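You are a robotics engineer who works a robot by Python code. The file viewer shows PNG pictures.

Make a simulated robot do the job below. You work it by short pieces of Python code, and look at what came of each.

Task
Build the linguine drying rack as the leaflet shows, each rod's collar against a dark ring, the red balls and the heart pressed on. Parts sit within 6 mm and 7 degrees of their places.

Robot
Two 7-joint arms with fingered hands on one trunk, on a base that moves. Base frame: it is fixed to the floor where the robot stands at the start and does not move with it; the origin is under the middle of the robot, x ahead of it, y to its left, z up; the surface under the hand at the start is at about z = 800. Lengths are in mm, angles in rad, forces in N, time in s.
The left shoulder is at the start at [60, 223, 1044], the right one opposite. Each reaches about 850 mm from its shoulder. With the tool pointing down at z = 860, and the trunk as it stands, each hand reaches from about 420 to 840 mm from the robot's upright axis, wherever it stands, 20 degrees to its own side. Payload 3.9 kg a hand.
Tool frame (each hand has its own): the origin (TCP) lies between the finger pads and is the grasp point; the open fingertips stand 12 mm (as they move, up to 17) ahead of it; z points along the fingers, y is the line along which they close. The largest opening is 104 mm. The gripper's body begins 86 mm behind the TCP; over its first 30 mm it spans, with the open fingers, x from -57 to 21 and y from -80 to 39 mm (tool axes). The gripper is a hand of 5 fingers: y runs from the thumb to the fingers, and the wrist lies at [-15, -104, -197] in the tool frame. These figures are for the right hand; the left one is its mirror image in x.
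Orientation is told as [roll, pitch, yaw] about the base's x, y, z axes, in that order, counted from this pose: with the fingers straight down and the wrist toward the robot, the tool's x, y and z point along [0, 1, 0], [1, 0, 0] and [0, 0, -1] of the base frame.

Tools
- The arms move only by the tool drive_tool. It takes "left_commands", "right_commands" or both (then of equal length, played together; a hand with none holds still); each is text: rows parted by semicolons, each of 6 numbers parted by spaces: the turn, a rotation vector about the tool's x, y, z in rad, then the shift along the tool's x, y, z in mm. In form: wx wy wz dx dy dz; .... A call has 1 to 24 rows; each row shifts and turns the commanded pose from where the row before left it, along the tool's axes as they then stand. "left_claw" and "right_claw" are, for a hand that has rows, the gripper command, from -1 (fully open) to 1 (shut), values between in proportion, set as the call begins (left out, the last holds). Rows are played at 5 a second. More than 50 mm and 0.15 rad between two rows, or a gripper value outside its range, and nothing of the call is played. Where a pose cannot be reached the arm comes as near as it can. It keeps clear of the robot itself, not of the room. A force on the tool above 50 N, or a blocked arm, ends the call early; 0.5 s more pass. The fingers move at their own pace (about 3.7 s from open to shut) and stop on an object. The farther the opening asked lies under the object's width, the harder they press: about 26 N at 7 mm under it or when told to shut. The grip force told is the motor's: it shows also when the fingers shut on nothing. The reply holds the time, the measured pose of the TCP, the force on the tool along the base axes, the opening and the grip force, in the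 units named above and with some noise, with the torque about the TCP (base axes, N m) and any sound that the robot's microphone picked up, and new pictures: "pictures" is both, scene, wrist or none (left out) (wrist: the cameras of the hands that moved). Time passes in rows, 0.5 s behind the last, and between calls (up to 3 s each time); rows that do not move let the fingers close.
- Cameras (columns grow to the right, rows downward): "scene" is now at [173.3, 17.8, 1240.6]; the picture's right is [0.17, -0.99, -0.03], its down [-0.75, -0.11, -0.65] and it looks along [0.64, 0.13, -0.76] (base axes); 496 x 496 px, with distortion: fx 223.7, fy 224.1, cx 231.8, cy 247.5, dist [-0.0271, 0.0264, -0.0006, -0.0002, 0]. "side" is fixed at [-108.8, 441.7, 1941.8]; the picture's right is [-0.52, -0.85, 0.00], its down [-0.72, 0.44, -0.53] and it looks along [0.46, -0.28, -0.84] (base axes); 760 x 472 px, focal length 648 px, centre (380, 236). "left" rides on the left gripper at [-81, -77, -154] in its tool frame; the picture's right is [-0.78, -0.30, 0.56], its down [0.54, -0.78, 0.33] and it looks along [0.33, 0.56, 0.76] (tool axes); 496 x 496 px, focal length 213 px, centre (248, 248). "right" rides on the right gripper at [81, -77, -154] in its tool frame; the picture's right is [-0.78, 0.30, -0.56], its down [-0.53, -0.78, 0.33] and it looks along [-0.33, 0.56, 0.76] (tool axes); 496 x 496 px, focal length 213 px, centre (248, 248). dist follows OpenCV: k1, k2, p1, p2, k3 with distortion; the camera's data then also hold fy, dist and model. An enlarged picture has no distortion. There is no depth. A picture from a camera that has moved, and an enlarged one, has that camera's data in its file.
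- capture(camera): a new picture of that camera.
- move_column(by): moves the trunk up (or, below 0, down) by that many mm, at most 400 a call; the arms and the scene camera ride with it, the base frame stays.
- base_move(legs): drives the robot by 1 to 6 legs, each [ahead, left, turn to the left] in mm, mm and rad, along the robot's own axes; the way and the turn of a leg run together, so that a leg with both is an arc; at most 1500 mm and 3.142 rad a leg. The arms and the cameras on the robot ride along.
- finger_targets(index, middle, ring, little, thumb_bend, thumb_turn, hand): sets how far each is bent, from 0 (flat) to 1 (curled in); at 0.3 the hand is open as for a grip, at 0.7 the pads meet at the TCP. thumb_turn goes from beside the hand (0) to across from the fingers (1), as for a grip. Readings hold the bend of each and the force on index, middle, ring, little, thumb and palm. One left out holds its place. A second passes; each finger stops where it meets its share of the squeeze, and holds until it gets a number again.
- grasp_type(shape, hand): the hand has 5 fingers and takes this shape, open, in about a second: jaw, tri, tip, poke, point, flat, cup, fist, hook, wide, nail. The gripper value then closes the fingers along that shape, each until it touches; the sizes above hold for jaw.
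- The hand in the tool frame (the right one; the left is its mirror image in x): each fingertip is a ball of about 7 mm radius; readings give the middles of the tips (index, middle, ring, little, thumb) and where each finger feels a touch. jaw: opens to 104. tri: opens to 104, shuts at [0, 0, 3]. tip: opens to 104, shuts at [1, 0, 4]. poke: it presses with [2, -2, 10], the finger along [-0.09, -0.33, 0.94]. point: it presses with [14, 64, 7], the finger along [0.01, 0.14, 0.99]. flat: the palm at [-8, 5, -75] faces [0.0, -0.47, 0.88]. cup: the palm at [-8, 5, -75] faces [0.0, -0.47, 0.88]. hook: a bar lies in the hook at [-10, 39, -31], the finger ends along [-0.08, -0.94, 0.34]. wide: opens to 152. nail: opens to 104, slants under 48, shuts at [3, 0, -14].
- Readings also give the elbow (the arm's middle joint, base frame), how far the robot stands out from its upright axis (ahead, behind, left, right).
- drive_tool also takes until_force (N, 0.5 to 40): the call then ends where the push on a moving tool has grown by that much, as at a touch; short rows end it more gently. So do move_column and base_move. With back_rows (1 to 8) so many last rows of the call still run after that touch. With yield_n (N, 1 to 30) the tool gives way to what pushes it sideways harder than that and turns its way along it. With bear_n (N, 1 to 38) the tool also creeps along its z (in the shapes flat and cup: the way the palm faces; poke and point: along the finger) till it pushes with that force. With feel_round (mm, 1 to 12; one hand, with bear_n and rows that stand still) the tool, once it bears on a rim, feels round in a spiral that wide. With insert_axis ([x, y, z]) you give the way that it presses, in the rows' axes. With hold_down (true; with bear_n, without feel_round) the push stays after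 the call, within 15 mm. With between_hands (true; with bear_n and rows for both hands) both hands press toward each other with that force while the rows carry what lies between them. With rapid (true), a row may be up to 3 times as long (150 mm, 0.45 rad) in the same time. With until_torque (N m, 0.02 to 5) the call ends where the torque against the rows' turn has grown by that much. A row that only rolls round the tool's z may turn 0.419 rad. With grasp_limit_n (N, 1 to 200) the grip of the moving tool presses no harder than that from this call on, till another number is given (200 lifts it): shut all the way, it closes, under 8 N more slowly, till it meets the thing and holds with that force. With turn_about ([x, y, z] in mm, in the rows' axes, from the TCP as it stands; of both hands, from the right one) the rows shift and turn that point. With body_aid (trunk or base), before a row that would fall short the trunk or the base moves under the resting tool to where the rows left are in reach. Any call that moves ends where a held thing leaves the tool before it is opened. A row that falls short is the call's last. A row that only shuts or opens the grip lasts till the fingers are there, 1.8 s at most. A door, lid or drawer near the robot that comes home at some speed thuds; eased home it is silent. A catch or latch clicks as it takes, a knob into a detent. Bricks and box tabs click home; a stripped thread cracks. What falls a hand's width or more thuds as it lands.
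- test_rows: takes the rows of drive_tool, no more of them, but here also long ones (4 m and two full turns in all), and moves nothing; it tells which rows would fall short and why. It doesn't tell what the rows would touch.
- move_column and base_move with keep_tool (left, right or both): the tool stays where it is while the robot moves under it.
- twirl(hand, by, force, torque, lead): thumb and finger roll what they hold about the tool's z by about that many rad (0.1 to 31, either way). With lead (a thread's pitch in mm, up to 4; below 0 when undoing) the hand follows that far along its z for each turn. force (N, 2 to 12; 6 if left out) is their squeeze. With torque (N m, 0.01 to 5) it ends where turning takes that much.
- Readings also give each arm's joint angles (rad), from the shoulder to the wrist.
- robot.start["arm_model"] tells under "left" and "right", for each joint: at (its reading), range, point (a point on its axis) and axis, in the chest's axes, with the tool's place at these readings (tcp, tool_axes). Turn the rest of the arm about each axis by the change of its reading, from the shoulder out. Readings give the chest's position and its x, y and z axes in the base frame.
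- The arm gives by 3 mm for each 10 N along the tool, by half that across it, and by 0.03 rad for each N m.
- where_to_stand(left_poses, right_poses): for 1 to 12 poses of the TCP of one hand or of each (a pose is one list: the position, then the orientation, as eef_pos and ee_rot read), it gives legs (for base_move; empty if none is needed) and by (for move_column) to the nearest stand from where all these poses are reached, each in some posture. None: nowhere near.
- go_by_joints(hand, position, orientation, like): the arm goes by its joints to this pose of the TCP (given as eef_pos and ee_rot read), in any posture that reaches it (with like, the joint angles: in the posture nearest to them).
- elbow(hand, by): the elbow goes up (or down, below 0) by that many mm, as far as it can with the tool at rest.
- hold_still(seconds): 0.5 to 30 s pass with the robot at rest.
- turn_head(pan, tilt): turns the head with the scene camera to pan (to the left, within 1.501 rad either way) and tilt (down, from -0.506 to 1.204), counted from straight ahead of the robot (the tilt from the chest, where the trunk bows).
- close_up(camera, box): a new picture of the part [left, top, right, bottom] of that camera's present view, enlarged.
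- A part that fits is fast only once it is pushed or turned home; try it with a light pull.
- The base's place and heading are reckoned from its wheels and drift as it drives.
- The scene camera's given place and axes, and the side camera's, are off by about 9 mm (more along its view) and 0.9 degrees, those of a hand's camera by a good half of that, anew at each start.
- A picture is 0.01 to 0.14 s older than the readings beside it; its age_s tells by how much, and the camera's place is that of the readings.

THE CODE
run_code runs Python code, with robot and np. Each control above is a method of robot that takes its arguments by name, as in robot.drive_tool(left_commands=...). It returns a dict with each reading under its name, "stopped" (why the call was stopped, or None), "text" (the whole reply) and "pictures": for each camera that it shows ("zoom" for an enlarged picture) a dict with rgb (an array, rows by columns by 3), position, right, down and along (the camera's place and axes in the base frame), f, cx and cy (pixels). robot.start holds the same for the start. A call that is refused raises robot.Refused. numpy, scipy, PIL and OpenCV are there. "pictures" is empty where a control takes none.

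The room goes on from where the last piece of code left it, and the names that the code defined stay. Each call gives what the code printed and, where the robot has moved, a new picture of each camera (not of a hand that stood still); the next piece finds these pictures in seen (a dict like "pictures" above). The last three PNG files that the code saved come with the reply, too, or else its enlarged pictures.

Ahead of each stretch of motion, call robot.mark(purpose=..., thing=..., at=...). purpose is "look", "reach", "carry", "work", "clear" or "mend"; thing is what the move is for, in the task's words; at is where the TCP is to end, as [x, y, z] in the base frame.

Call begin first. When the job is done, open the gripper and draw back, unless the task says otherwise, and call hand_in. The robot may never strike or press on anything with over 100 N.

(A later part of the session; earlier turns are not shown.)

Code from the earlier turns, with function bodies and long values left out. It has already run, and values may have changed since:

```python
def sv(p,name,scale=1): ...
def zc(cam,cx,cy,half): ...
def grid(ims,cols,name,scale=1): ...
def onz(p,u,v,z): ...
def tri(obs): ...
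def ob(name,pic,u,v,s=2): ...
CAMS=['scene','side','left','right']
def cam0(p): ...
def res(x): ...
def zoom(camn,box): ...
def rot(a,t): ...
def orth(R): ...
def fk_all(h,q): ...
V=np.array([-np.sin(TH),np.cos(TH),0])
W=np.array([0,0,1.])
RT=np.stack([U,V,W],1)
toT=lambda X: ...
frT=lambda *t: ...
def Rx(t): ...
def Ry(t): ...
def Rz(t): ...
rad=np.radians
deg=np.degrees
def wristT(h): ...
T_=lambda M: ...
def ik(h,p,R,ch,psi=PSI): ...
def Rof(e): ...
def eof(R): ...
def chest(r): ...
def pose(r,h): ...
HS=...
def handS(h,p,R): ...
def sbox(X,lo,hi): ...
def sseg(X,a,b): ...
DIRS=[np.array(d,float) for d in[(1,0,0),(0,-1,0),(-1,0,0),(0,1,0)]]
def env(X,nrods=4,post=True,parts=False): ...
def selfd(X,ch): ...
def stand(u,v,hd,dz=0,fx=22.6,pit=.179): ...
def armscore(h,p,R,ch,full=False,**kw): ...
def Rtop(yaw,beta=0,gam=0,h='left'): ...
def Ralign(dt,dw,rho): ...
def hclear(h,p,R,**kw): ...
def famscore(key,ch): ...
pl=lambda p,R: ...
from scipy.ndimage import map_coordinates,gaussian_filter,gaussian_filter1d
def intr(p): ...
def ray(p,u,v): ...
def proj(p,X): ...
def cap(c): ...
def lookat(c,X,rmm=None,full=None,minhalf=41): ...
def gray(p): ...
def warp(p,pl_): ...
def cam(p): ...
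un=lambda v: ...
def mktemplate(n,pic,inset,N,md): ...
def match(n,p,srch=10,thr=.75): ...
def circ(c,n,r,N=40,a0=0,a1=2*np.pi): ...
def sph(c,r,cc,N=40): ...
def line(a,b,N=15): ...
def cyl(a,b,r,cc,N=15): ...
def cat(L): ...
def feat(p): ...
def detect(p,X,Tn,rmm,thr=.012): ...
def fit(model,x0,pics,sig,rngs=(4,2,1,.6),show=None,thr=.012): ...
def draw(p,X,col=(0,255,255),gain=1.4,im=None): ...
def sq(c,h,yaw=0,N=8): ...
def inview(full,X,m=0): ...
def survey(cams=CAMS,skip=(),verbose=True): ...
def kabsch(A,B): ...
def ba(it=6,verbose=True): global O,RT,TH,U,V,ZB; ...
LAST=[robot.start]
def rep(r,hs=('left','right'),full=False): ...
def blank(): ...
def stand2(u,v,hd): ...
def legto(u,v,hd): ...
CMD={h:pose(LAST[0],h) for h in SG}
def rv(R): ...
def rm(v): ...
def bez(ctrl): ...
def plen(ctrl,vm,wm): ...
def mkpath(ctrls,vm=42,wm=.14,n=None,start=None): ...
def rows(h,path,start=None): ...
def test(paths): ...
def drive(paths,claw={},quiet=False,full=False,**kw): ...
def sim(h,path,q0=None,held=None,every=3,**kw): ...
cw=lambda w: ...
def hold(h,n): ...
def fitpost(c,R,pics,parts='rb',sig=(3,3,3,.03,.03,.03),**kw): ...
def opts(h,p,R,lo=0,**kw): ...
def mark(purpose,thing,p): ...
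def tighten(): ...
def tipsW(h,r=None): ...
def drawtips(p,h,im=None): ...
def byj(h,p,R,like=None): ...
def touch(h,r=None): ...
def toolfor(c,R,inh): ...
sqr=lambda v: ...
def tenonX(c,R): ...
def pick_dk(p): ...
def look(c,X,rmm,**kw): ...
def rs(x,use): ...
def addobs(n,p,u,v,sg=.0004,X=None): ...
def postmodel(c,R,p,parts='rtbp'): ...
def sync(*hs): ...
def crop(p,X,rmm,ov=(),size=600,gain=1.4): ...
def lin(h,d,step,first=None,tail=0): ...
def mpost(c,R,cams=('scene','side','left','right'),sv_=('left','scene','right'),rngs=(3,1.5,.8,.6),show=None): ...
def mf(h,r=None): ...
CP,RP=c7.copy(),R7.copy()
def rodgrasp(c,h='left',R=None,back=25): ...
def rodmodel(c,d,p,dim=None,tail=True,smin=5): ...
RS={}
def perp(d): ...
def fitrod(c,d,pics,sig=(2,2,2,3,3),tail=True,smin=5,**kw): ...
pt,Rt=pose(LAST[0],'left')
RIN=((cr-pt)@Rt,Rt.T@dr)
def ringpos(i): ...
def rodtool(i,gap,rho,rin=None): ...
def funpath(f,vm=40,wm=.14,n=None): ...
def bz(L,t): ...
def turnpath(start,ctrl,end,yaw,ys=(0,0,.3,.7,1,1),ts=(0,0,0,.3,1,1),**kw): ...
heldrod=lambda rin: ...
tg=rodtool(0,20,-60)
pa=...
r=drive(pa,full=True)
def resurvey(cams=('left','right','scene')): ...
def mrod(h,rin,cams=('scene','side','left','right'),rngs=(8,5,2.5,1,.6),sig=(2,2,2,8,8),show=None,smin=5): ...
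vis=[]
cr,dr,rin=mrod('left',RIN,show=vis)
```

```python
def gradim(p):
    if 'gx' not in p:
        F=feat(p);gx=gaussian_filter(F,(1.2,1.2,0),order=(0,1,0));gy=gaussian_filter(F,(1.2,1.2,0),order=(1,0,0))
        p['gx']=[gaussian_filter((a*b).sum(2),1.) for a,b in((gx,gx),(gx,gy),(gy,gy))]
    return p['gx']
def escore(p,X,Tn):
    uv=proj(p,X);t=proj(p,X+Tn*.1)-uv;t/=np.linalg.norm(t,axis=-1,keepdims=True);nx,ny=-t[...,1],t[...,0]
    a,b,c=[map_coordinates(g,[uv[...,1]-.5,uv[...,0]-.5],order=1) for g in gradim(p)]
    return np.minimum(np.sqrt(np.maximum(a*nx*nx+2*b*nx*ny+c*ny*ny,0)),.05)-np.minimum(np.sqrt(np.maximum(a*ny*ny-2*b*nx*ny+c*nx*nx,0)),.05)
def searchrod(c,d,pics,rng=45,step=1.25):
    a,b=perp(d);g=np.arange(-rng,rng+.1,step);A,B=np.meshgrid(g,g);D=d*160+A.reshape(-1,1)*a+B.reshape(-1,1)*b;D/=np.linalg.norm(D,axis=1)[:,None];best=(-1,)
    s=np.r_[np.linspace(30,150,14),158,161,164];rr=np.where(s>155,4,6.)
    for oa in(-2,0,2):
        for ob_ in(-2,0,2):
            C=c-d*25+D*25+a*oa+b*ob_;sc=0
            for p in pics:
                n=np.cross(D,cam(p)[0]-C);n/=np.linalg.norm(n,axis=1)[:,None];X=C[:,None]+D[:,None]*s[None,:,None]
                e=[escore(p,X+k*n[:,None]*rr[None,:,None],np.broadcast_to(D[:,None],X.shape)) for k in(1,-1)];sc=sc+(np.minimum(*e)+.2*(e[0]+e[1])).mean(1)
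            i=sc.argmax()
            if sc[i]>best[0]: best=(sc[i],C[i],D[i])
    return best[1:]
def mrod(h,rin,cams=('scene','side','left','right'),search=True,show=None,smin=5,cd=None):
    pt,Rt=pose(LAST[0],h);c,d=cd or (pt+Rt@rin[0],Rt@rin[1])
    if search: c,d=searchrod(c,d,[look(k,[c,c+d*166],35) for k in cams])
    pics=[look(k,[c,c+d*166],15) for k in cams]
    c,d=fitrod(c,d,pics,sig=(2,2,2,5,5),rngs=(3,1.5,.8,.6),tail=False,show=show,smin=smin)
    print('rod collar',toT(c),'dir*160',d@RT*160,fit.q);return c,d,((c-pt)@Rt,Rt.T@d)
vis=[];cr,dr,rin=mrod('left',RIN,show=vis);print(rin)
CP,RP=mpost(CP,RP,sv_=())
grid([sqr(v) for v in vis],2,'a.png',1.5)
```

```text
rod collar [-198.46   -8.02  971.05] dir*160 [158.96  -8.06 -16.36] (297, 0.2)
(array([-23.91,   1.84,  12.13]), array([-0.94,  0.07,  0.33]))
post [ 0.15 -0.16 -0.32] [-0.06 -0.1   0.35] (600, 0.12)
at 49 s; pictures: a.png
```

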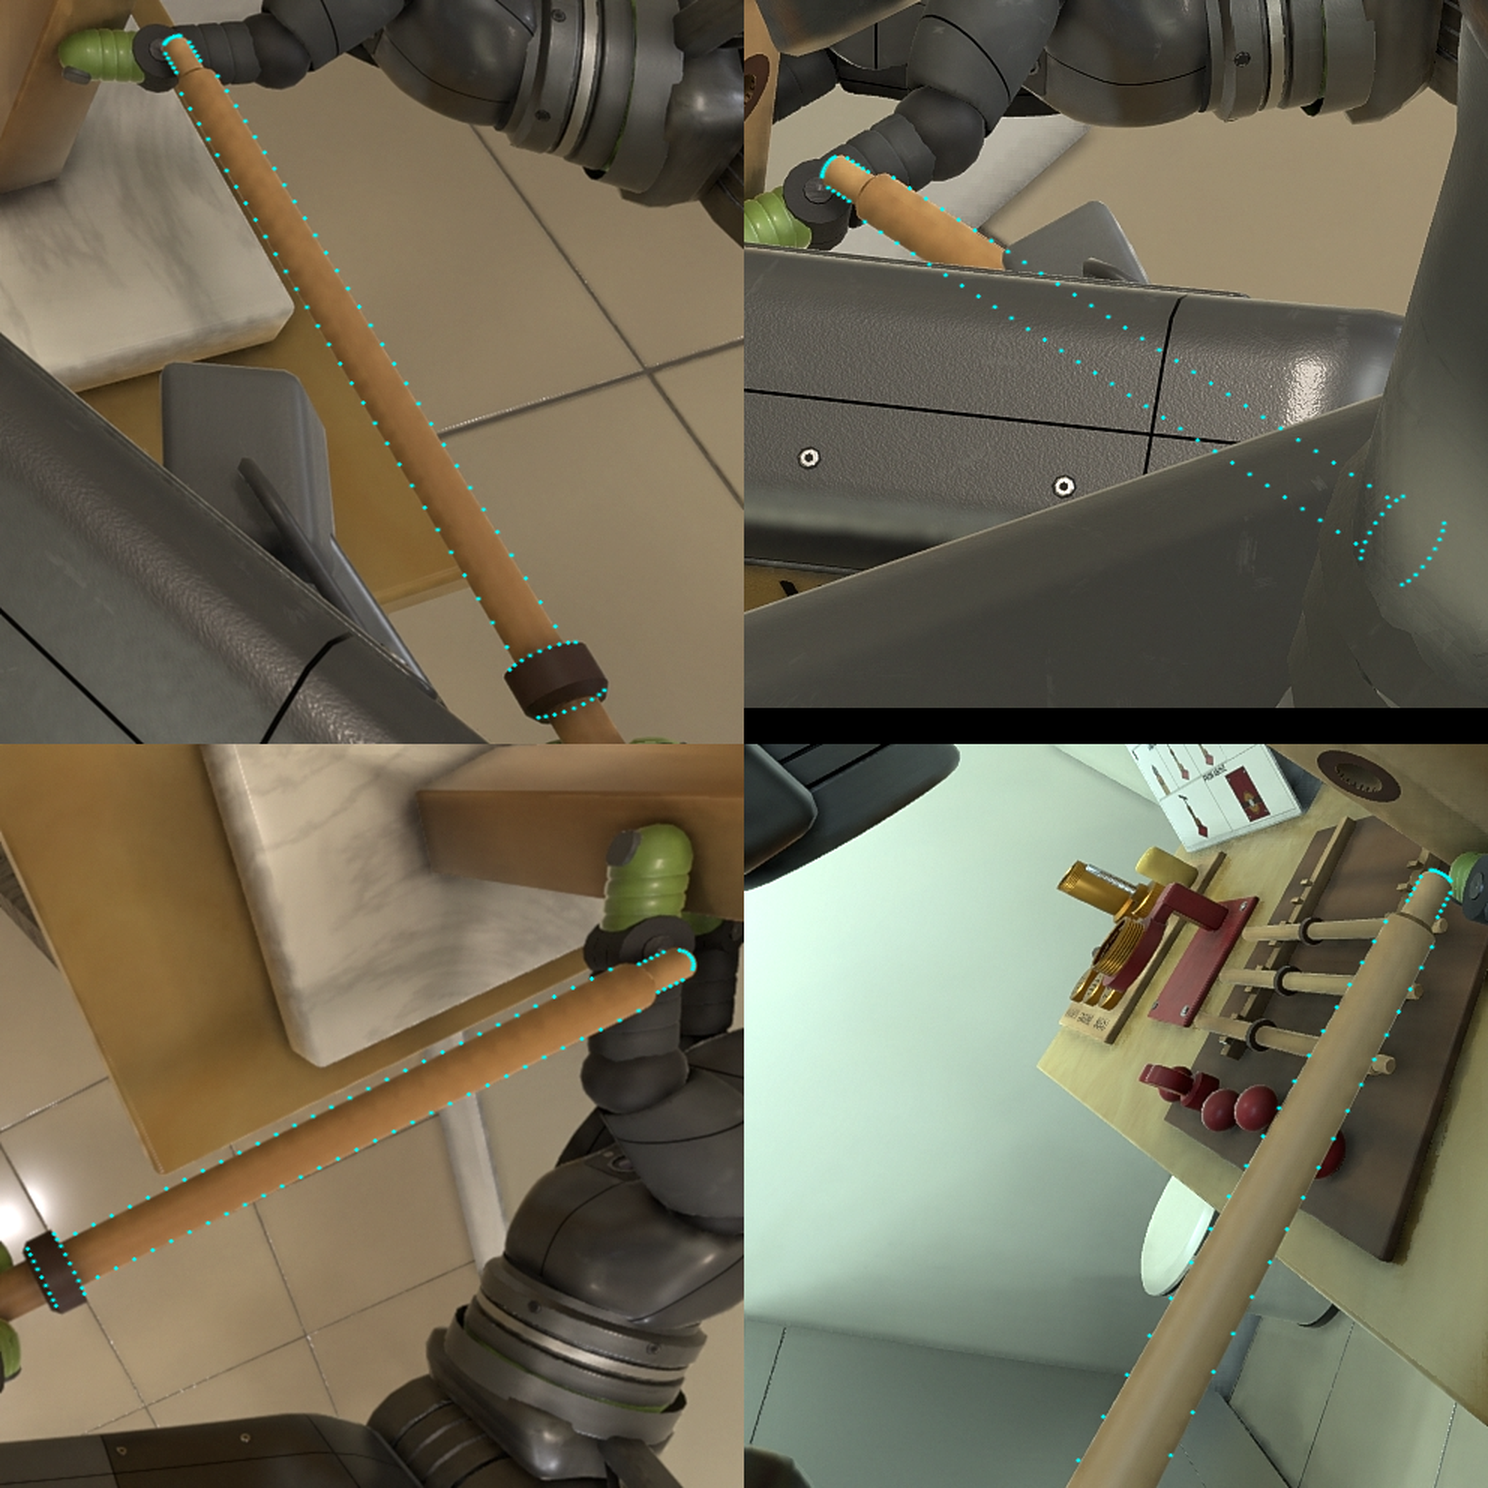

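```python
cr,dr,rin=mrod('left',rin,search=False,cams=('scene','left','right'));cr,dr,rin=mrod('left',rin,search=False,cams=('scene','left','right'))
def minrot(a,b):
    x=np.cross(a,b);s=np.linalg.norm(x);return rm(x/s*np.arctan2(s,a@b)) if s>1e-9 else np.eye(3)
def rodcorr(h,i,c,d,gap):
    """commanded pose that puts the measured rod on hole i's axis, tip gap before ring"""
    rc,rd=ringpos(i);Q=minrot(d,rd);p,R=CMD[h];return rc-rd*(166+gap)+Q@(p-c),Q@R
def roderr(i,c,d):
    rc,rd=ringpos(i);t=c+d*166-rc;print('tip gap %.1f'%(-t@rd),'lateral at ring',(c+d*((rc-c)@rd/(d@rd))-rc)@RT,'angle',deg(np.cross(rd,d))@RT)
sync('left');roderr(0,cr,dr)
tg=rodcorr('left',0,cr,dr,4);tg1=rodcorr('left',0,cr,dr,16)
pa=mkpath({'left':[tg1,tg]},vm=8,wm=.04);test(pa)
r=drive(pa,full=True)
resurvey();cr,dr,rin2=mrod('left',rin,cams=('scene','left','right'));print(rin,rin2);CP,RP=mpost(CP,RP,sv_=(),rngs=(1.5,.8,.6));roderr(0,cr,dr)
def tipview(i,c,d,cams=CAMS,name='a.png'):
    rc,rd=ringpos(i);ims=[]
    for k in cams:
        p=look(k,rc-rd*8,28);RS.clear();ims.append(crop(p,rc-rd*8,26,[rodmodel(c,d,p,tail=False)[0],cat([circ(rc,rd,6.25,24),circ(rc,rd,11.45,24)])[0]],size=480))
    grid(ims,4,name)
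tipview(0,cr,dr)
```

```text
rod collar [-198.43   -8.24  970.69] dir*160 [159.01  -7.71 -16.01] (245, 0.22)
rod collar [-198.39   -8.27  970.6 ] dir*160 [159.03  -7.68 -15.86] (246, 0.23)
tip gap 17.2 lateral at ring [  0.15 -16.97 -25.44] angle [-0.03  5.78 -3.09]
every row is in reach
left fingertips at the last pose, as now bent (base frame): [[402.0, -155.0, 970.0], [387.0, -163.0, 967.0], [371.0, -169.0, 967.0], [352.0, -167.0, 969.0], [396.0, -166.0, 987.0]]
left err T [-1.36 -1.39 -0.39] deg [0.04 0.11 0.29]
t 50.2 stopped: None []
left T [-214.46    0.59  979.3 ] rot [-0.46  1.03  1.7 ] F [-0.33  0.71 -0.2 ] M [-0.01  0.08 -0.01] w 4.4 g 26.0 
   q [1.148, -0.291, -1.688, 1.969, 0.705, -1.834, -1.93] ff [15.6, 5.0, 2.4, 0.5, 23.5, 0.0]
   tips [[-6.2, 9.5, 4.9], [11.2, 9.6, 4.9], [27.0, 7.6, 0.5], [41.9, 7.5, -11.9], [-0.3, -10.0, 2.2]] [('left_touch', [[-6.2, 7.6, 5.1], [10.0, 6.0, 2.1], [25.5, 3.0, -2.6], [42.2, 2.8, -11.7], [0.1, -6.8, 1.9]])]
rod collar [-186.6    -1.66  977.54] dir*160 [159.99   1.84  -0.04] (252, 0.19)
(array([-23.87,   2.12,  12.55]), array([-0.94,  0.07,  0.33])) (array([-24.98,   2.2 ,  12.06]), array([-0.94,  0.07,  0.33]))
post [ 0.12 -0.2  -0.13] [-0.08 -0.12  0.3 ] (643, 0.13)
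tip gap 4.3 lateral at ring [-0.    0.35 -0.6 ] angle [-0.    0.13  0.36]
at 50 s; pictures: scene, left, side, a.png
```

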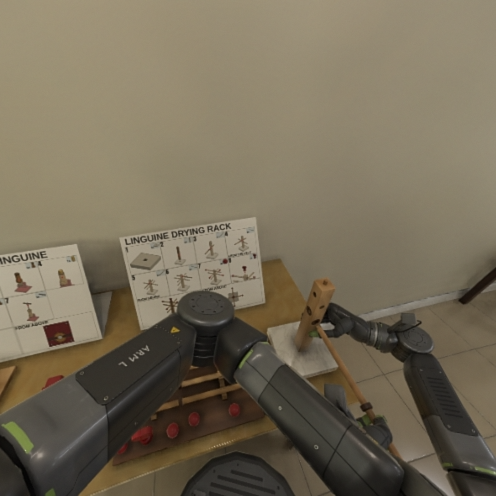

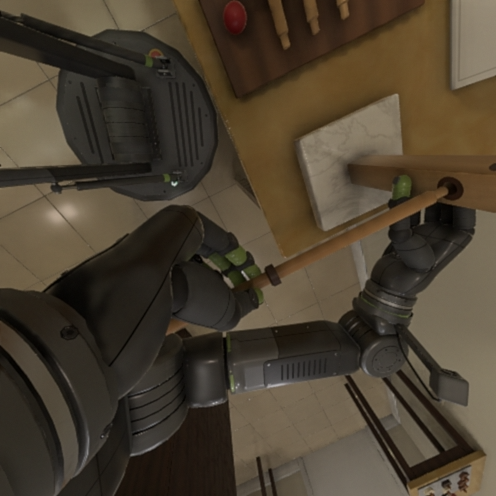

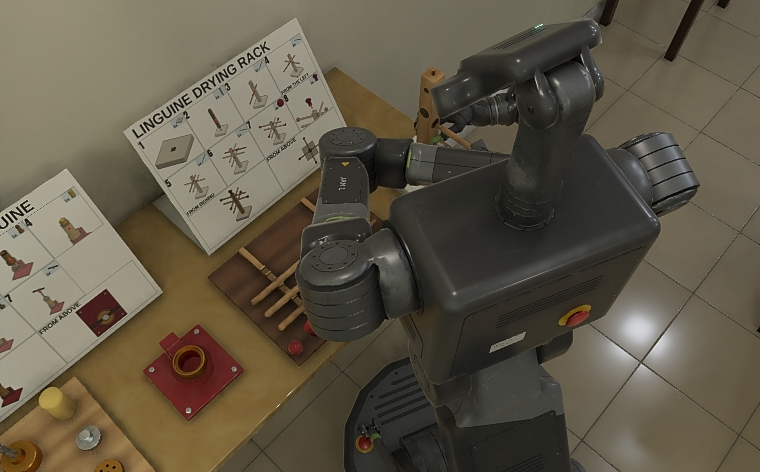

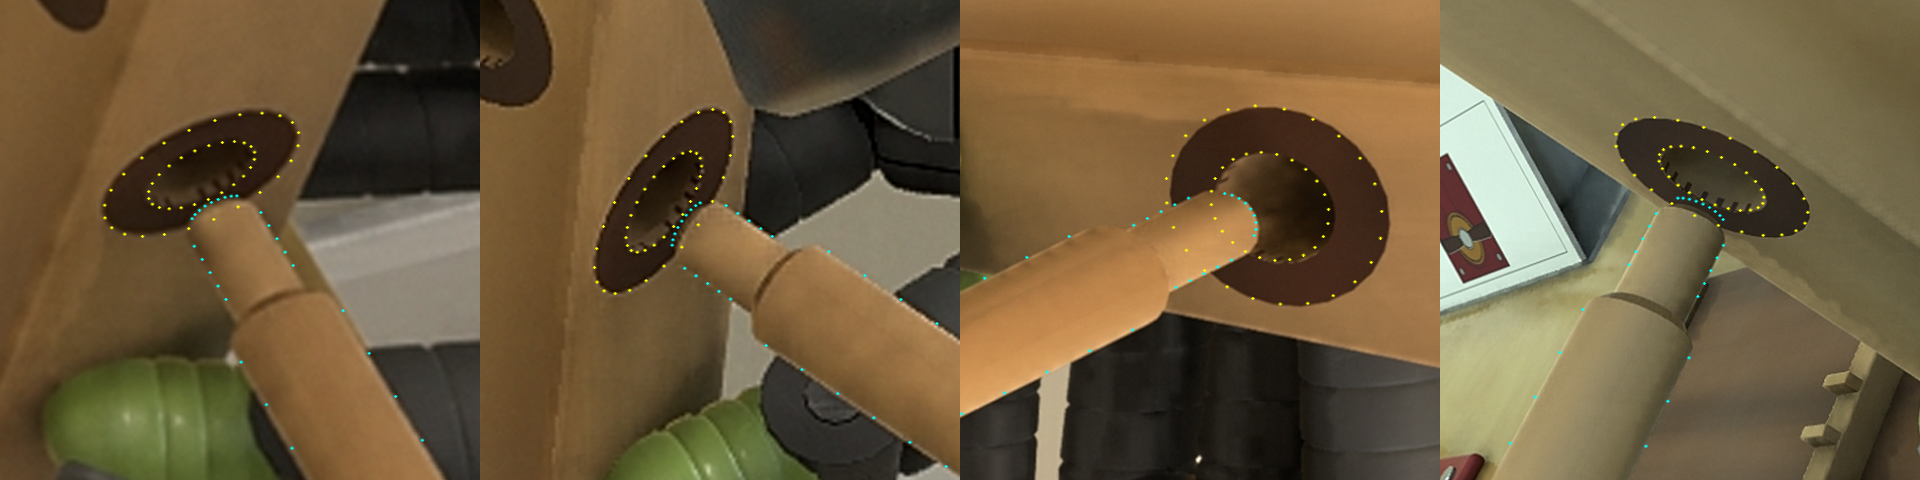

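```python
def along(p0,R,d,ds): return [(p0+d*s,R) for s in ds]
rc,rd=ringpos(0);p0,R_=rodcorr('left',0,cr,dr,0)
mark('work','first rod',p0+rd*166)
r=drive({'left':along(p0,R_,rd,[-2,2,6,9,12,15,19,24,29,34,39,44,49,54])},until_force=4,full=True);rep(r,['right'])
pt,Rt=pose(r,'left');print('collar to ring',(rc-pt-Rt@rin2[0])@rd)
```

```text
left err T [-42.2   -2.08   0.75] deg [0.07 0.44 0.02]
t 52.3 stopped: stopped in row 8 (left hand): the force on the tool changed by as much as was asked; the commanded pose now lies on the row's line, as far along as the tool got []
left T [-196.89    1.03  980.7 ] rot [-0.45  1.03  1.7 ] F [-0.65  0.28 -0.4 ] M [ 0.   -0.02 -0.01] w 4.2 g 26.0 
   q [1.169, -0.237, -1.67, 1.984, 0.717, -1.799, -1.969] ff [16.0, 4.3, 2.2, 1.8, 23.9, 0.0]
   tips [[-6.2, 9.5, 4.9], [11.2, 9.6, 4.9], [27.0, 7.6, 0.5], [42.5, 6.6, -11.8], [-0.3, -10.0, 2.2]] [('left_touch', [[-6.1, 7.1, 4.7], [9.9, 5.2, 1.2], [26.1, 3.7, -2.9], [41.6, 2.3, -11.6], [0.5, -5.8, 2.4]])]
t 52.3 stopped: stopped in row 8 (left hand): the force on the tool changed by as much as was asked; the commanded pose now lies on the row's line, as far along as the tool got []
right T [  0.19  -2.24 933.9 ] rot [ 1.43 -0.01  0.26] F [1.88 0.43 0.6 ] M [-0.05 -0.09  0.  ] w 23.1 g 25.9 
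   q [0.291, 0.356, -0.119, 1.346, 1.826, -1.307, -0.031] ff [13.4, 7.3, 3.8, 3.0, 25.2, 0.0]
collar to ring 152.86412206424438
at 52 s; pictures: scene, left, side
```

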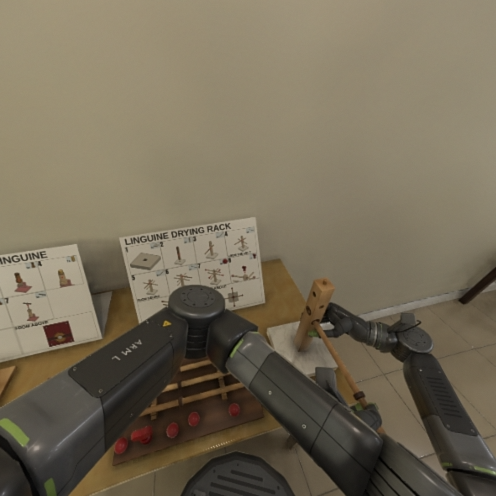

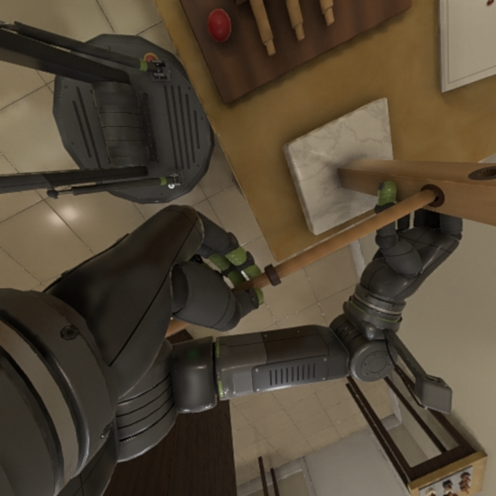

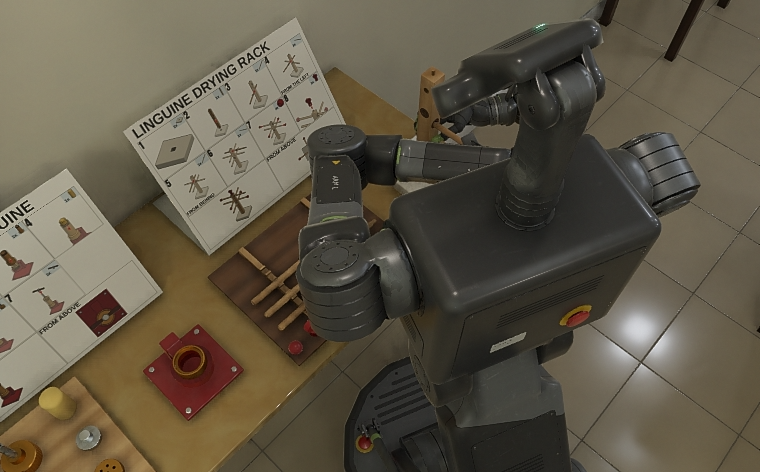

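```python
resurvey();cr,dr,rin2=mrod('left',rin2,cams=('scene','left','right'),search=False);CP,RP=mpost(CP,RP,sv_=(),rngs=(1.5,.8,.6));roderr(0,cr,dr)
def localerr(i,c,d,cams=CAMS,smax=150,name='a.png'):
    """per-camera relative offset rod vs ring, solved for lateral error"""
    rc,rd=ringpos(i);A=[];b=[];ims=[];e1,e2=perp(rd)
    for k in cams:
        p=look(k,rc-rd*12,30);cc=cam(p)[0];n=un(np.cross(rd,cc-rc))
        if (cc-rc)@rd<0:
            x=fit(lambda x,p:circ(rc+x,rd,11.45,60),np.zeros(3),[p],[1,1,1],rngs=(1.2,.7,.5));q1=fit.q
        else: x=np.zeros(3);q1=None
        s1=min((rc-c)@rd-3,smax)
        y=fit(lambda y,p:cyl(c+d*(s1-30)+n*y[0],c+d*s1+n*y[0],6+y[1],cc,25),[0,0],[p],[2,.3],rngs=(1.2,.7,.5))
        off=(c+d*((rc-c)@rd/(d@rd))-rc-x)@n+y[0];A.append([n@e1,n@e2]);b.append(off);print(k,'n',n@RT,'off %.2f'%off,'r %.2f'%(6+y[1]),q1,fit.q)
        ims.append(crop(p,rc,16,size=480,gain=1.7))
    s=np.linalg.lstsq(np.array(A),np.array(b),rcond=None)[0];e=s[0]*e1+s[1]*e2;print('lateral',e@RT,'res',np.array(A)@s-b)
    grid(ims,4,name);return e
e=localerr(0,cr,dr)
```

```text
rod collar [-169.57   -0.93  977.91] dir*160 [159.98   1.04  -2.17] (224, 0.18)
post [ 0.   -0.16 -0.07] [-0.12 -0.11  0.3 ] (631, 0.13)
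tip gap -12.9 lateral at ring [ 0.   -0.02 -2.3 ] angle [-0.    0.88  0.07]
scene n [ 0.   -0.88  0.47] off -1.34 r 6.17 (57, 0.01) (50, 0.09)
side n [ 0.   -0.81  0.59] off -1.55 r 6.00 (57, 0.01) (50, 0.18)
left n [ 0.   -0.82  0.57] off -1.60 r 6.06 (51, 0.05) (50, 0.02)
right n [ 0.   -0.35 -0.94] off 2.09 r 5.81 (50, 0.05) (50, 0.05)
lateral [ 0.    0.28 -2.33] res [ 0.   -0.05  0.04 -0.  ]
at 52 s; pictures: a.png
```

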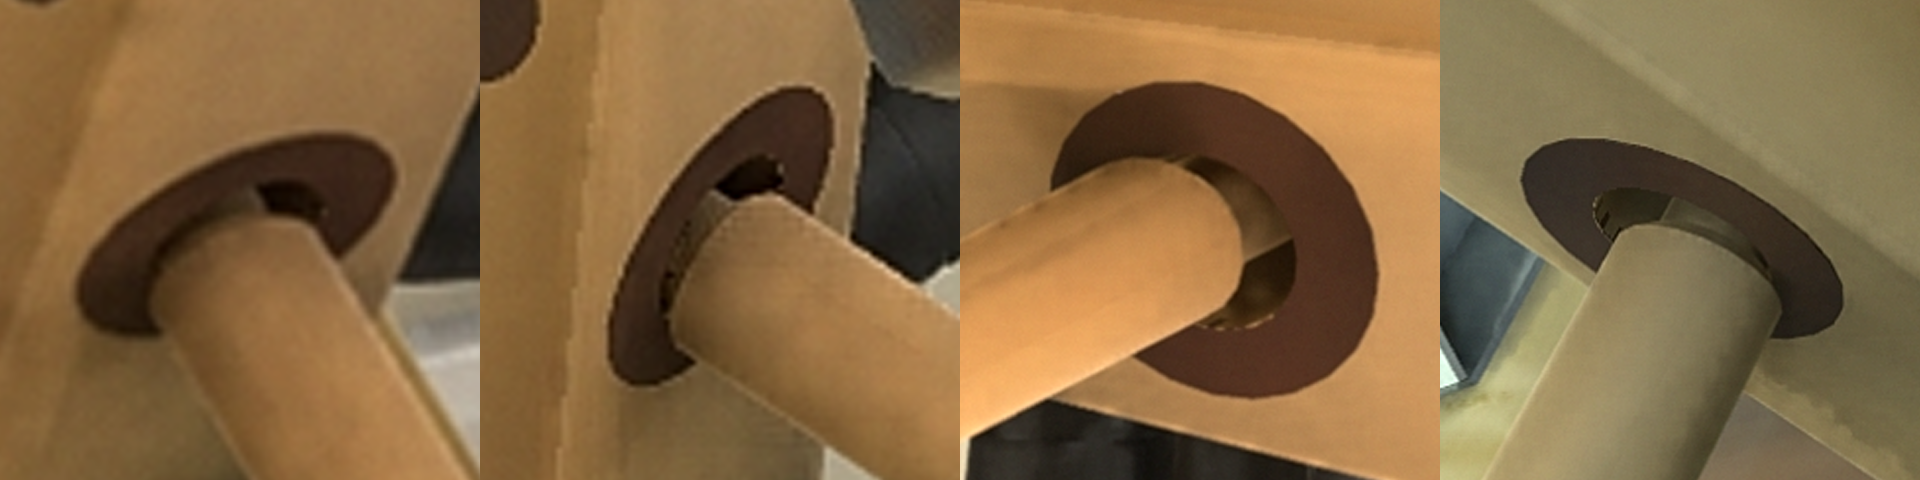

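```python
tg=rodcorr('left',0,cr,dr,-11.5)
r=drive({'left':[(CMD['left'][0]-rd*1.2,CMD['left'][1]),tg]},full=True)
resurvey();cr,dr,rin2=mrod('left',rin2,cams=('scene','left','right'),search=False);roderr(0,cr,dr);print(rin2[0],rin2[1]*100)
e=localerr(0,cr,dr)
```

```text
left err T [-0.02  1.51 -0.22] deg [-0.07 -0.32  0.09]
t 53.0 stopped: None []
left T [-198.33    2.82  980.  ] rot [-0.49  1.03  1.66] F [-0.57 -0.98 -0.6 ] M [-0.   -0.01  0.01] w 4.4 g 25.6 
   q [1.143, -0.246, -1.676, 1.983, 0.681, -1.831, -1.981] ff [16.5, 4.2, 1.9, 1.5, 23.6, 0.0]
   tips [[-6.2, 9.5, 4.9], [10.3, 9.1, 3.0], [26.7, 6.4, 0.0], [41.7, 6.5, -13.0], [-0.3, -10.0, 2.2]] [('left_touch', [[-6.0, 6.6, 5.0], [9.9, 3.8, 1.8], [25.3, 2.4, -3.3], [42.3, 2.0, -13.0], [-0.2, -6.0, 2.1]])]
rod collar [-170.76   -0.22  977.21] dir*160 [160.     0.78  -0.71] (222, 0.15)
tip gap -11.6 lateral at ring [ 0.    0.41 -1.62] angle [-0.    0.36 -0.03]
[-24.22   3.21  13.1 ] [-93.68   9.25  33.75]
scene n [ 0.   -0.88  0.47] off -1.32 r 6.14 (55, 0.01) (50, 0.01)
side n [ 0.   -0.81  0.59] off -1.42 r 6.01 (56, 0.0) (50, 0.16)
left n [ 0.   -0.82  0.58] off -1.44 r 6.04 (51, 0.05) (50, 0.03)
right n [ 0.   -0.35 -0.94] off 1.28 r 5.81 (51, 0.05) (50, 0.04)
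lateral [-0.    0.62 -1.59] res [ 0.02 -0.03  0.01 -0.  ]
at 53 s; pictures: scene, side, a.png
```

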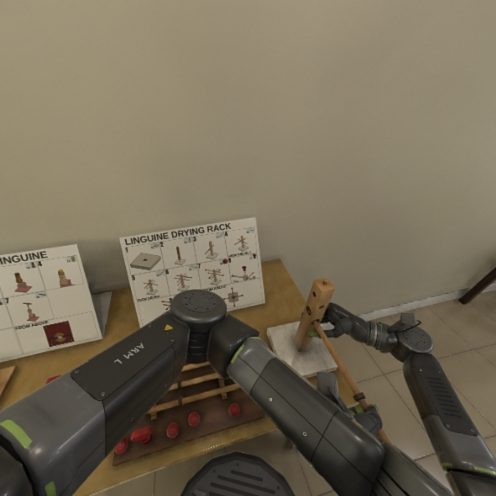

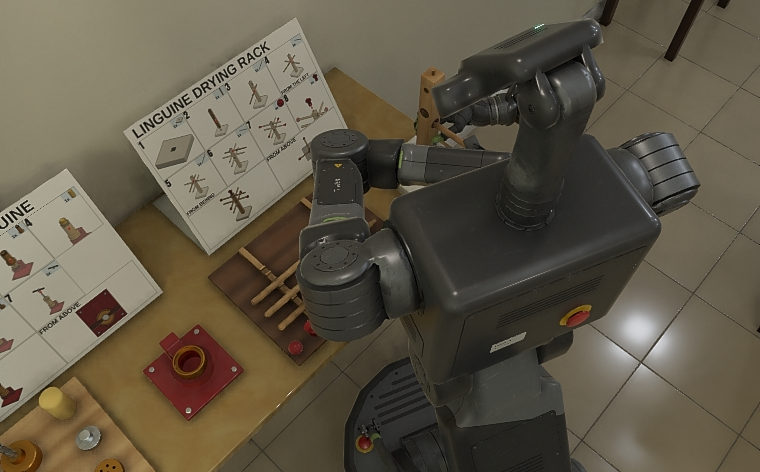

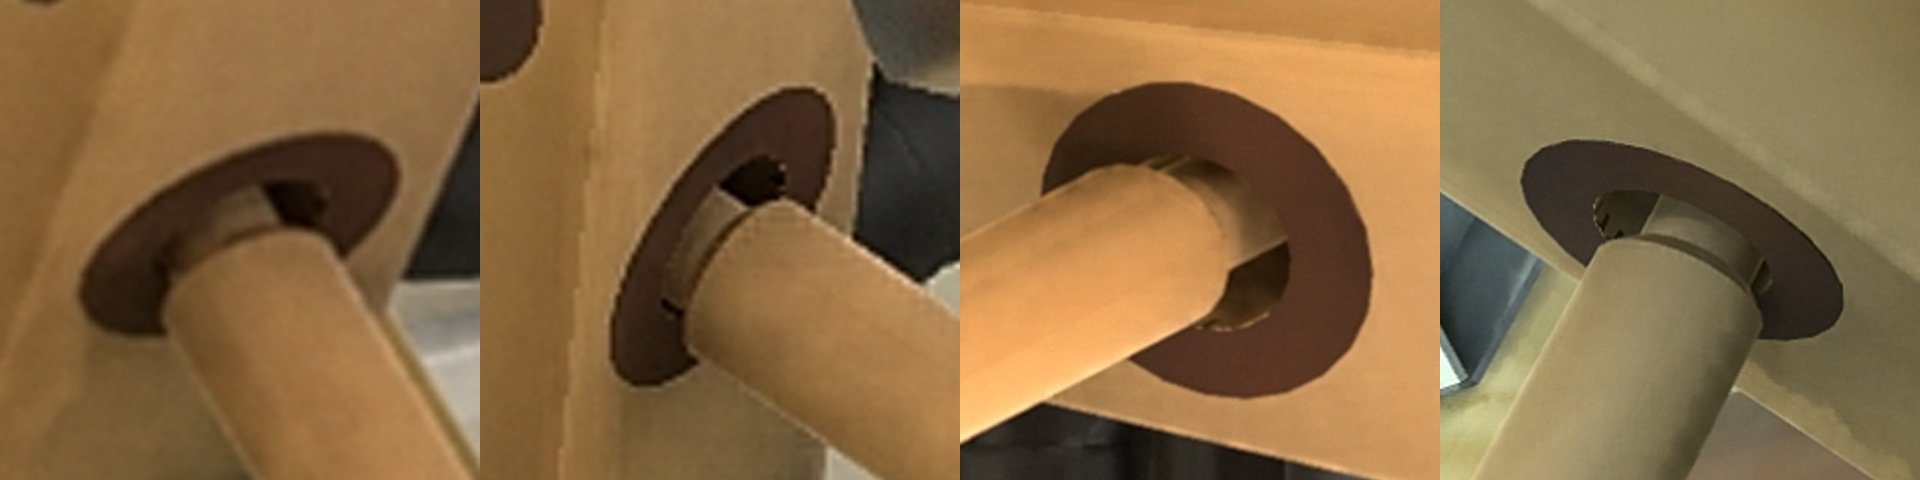

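```python
p0,R_=CMD['left'];p0=p0-e*1.1
r=drive({'left':along(p0,R_,rd,[0,1,3,5,8,12,17,22,27,32,37,42])},until_force=5,full=True);rep(r,['right'])
pt,Rt=pose(r,'left');print('collar to ring',(rc-pt-Rt@rin2[0])@rd)
```

```text
left err T [ 0.22 -1.49 -0.75] deg [ 0.04 -0.34  0.08]
t 55.8 stopped: None []
left T [-155.92   -0.61  981.3 ] rot [-0.49  1.03  1.66] F [ 0.78 -0.94 -1.  ] M [ 0.02 -0.01  0.  ] w 4.4 g 25.7 
   q [1.183, -0.145, -1.639, 1.984, 0.705, -1.759, -2.056] ff [15.8, 3.7, 1.8, 1.7, 22.8, 0.0]
   tips [[-6.2, 9.5, 4.9], [10.3, 9.1, 3.0], [26.7, 6.4, 0.0], [41.6, 5.9, -13.3], [0.4, -10.1, 2.7]] [('left_touch', [[-6.3, 7.0, 5.3], [10.8, 3.0, 2.0], [26.3, 2.2, -2.9], [42.4, 0.6, -13.4], [0.7, -7.1, 1.7]])]
t 55.8 stopped: None []
right T [  0.58  -2.3  933.9 ] rot [ 1.43 -0.01  0.26] F [-1.37  0.68  0.5 ] M [-0.14 -0.1   0.01] w 23.1 g 25.8 
   q [0.291, 0.356, -0.119, 1.346, 1.826, -1.309, -0.033] ff [12.5, 6.9, 3.1, 4.3, 25.5, 0.0]
collar to ring 112.36633167764413
at 56 s; pictures: scene, left, side
```

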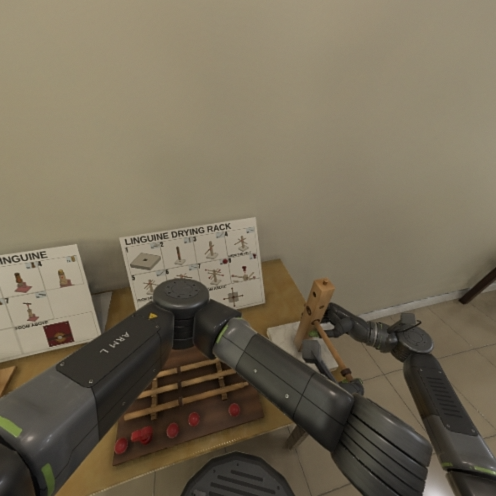

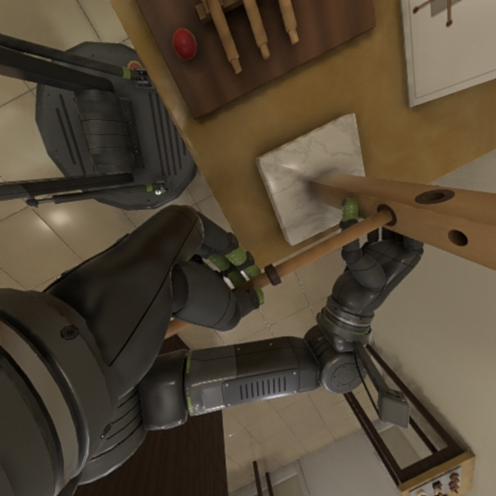

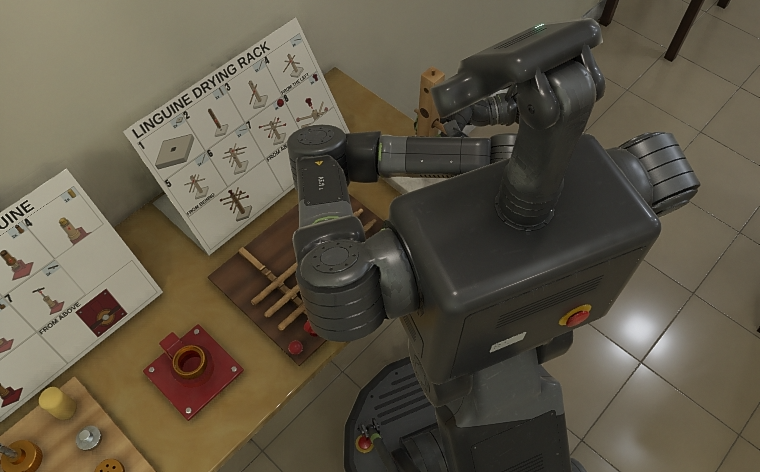

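```python
p0,R_=CMD['left']
r=drive({'left':along(p0,R_,rd,list(np.arange(7,106,7))+[108,110,112,114,116,118])},until_force=5,full=True);rep(r,['right'])
pt,Rt=pose(r,'left');print('collar to ring',(rc-pt-Rt@rin2[0])@rd)
resurvey();CP,RP=mpost(CP,RP,sv_=(),rngs=(2,1,.6))
def collarview(i,cams=CAMS):
    rc,rd=ringpos(i);ims=[]
    for k in cams:
        p=look(k,rc-rd*4,28);ims.append(crop(p,rc-rd*4,24,[cat([circ(rc,rd,9.7,24),circ(rc-rd*7.3,rd,9.7,24)])[0]],size=480,gain=1.8))
    grid(ims,4,'a.png')
collarview(0)
```

```text
left err T [-35.98   2.13  -0.99] deg [-0.04 -0.48  0.1 ]
t 60.0 stopped: stopped in row 13 (left hand): the force on the tool changed by as much as was asked; the commanded pose now lies on the row's line, as far along as the tool got []
left T [-74.13   3.65 981.3 ] rot [-0.5   1.03  1.66] F [ 1.65 -0.03 -3.2 ] M [-0.    0.06  0.03] w 3.9 g 26.0 
   q [1.232, 0.035, -1.588, 1.95, 0.738, -1.616, -2.227] ff [18.7, 3.3, 1.1, 1.9, 21.7, 0.0]
   tips [[-6.7, 9.9, 5.0], [11.0, 9.9, 3.8], [28.5, 5.5, -0.3], [42.4, 4.3, -12.5], [-0.7, -11.7, 1.7]] [('left_touch', [[-7.8, 7.6, 5.2], [9.0, 3.8, 2.3], [25.4, 2.5, -4.6], [41.8, 0.7, -13.4], [-1.1, -6.3, 1.8]])]
t 60.0 stopped: stopped in row 13 (left hand): the force on the tool changed by as much as was asked; the commanded pose now lies on the row's line, as far along as the tool got []
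right T [ -0.49  -1.28 933.3 ] rot [ 1.43 -0.01  0.26] F [-0.21  0.78  1.2 ] M [-0.05 -0.07  0.03] w 22.9 g 26.3 
   q [0.291, 0.356, -0.119, 1.344, 1.826, -1.311, -0.033] ff [11.9, 6.6, 3.4, 2.8, 24.5, 0.1]
collar to ring 30.54262077018382
post [ 0.08 -0.03 -0.2 ] [-0.1  -0.02  0.33] (688, 0.2)
at 60 s; pictures: scene, left, side, a.png
```

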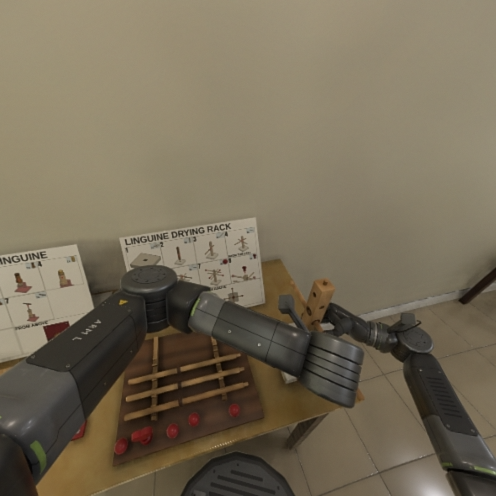

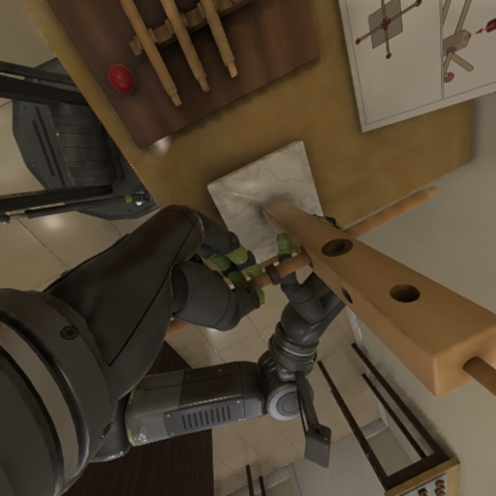

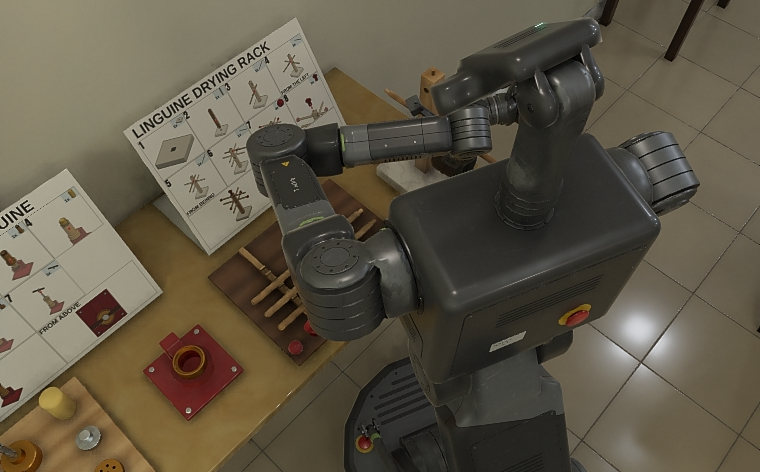

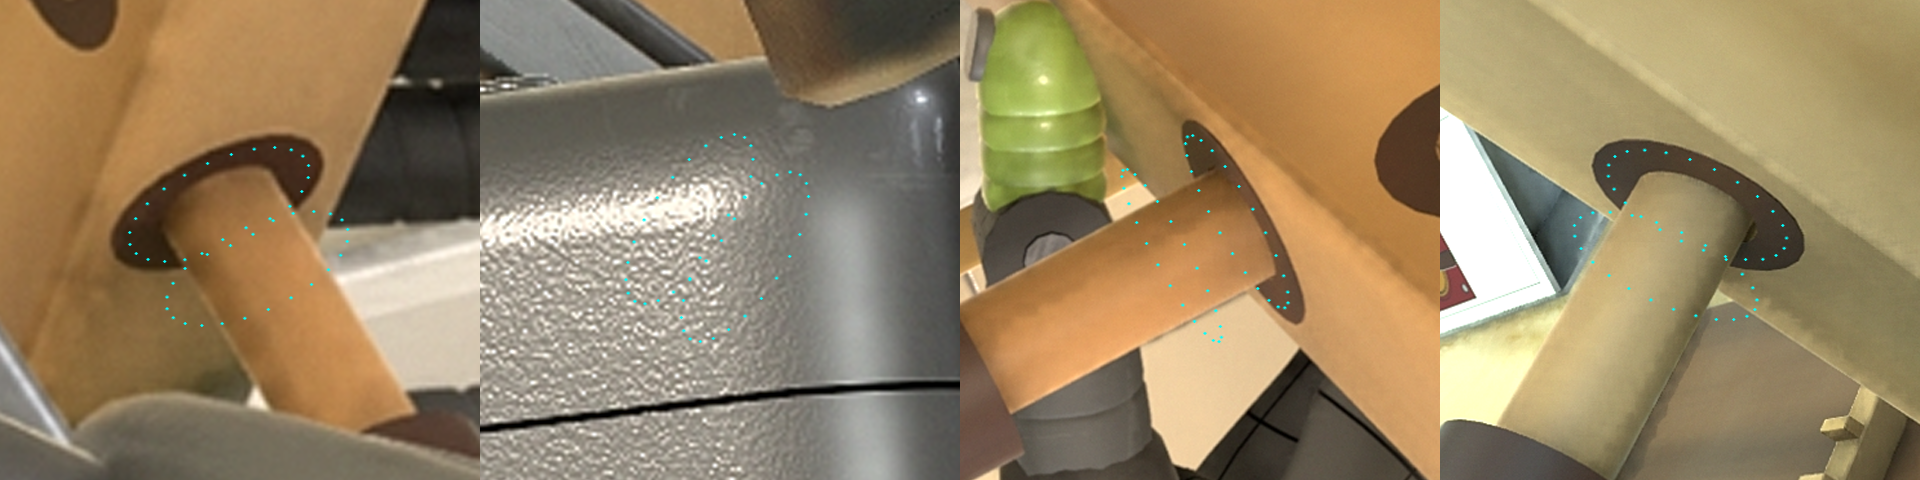

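```python
vis=[];cr,dr,rin3=mrod('left',rin2,cams=CAMS,search=False,cd=(rc-rd*31,rd),show=vis);roderr(0,cr,dr);print(rin3[0],rin3[1]*100)
p0,R_=CMD['left'];p0=p0-W*1.8-V*.4
r=drive({'left':along(p0,R_,rd,[1,5,10,15,20,24,27,29,31,33,35,37])},until_force=6,full=True);rep(r,['right'])
pt,Rt=pose(r,'left');print('collar to ring',(rc-pt-Rt@rin3[0])@rd)
resurvey();CP,RP=mpost(CP,RP,sv_=(),rngs=(2,1,.6));collarview(0)
```

```text
rod collar [-46.67   0.11 979.49] dir*160 [159.93  -0.68  -4.79] (313, 0.21)
tip gap -135.4 lateral at ring [ 0.   -0.16  0.54] angle [-0.01  1.74 -0.58]
[-24.46   2.23  13.08] [-92.7   11.18  35.8 ]
left err T [-5.94 -2.12 -0.38] deg [-0.02 -0.12 -0.2 ]
t 63.2 stopped: stopped in row 12 (left hand): the force on the tool changed by as much as was asked; the commanded pose now lies on the row's line, as far along as the tool got []
left T [-43.16   1.26 979.2 ] rot [-0.5   1.03  1.65] F [-2.82 -0.07 -1.2 ] M [-0.02 -0.    0.  ] w 3.9 g 25.9 
   q [1.248, 0.096, -1.576, 1.911, 0.756, -1.548, -2.3] ff [17.3, 3.3, 1.0, 2.7, 23.0, 0.1]
   tips [[-7.0, 9.7, 4.3], [11.0, 9.9, 3.8], [26.7, 5.9, -0.1], [43.0, 6.4, -13.5], [0.6, -10.6, 1.7]] [('left_touch', [[-6.1, 5.8, 5.2], [9.8, 3.4, 1.9], [25.0, 2.2, -3.7], [41.9, 1.7, -11.1], [1.1, -6.4, 1.9]])]
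t 63.2 stopped: stopped in row 12 (left hand): the force on the tool changed by as much as was asked; the commanded pose now lies on the row's line, as far along as the tool got []
right T [ -0.59  -1.35 933.2 ] rot [ 1.43 -0.02  0.26] F [-0.84  0.33  1.1 ] M [-0.01 -0.12  0.05] w 22.9 g 26.3 
   q [0.293, 0.354, -0.119, 1.339, 1.826, -1.311, -0.04] ff [12.1, 6.5, 3.1, 2.5, 24.5, 0.0]
collar to ring -0.6239315503057744
post [-0.1  -0.02 -0.27] [-0.07 -0.01 -0.05] (646, 0.23)
at 63 s; pictures: scene, left, side, a.png
```

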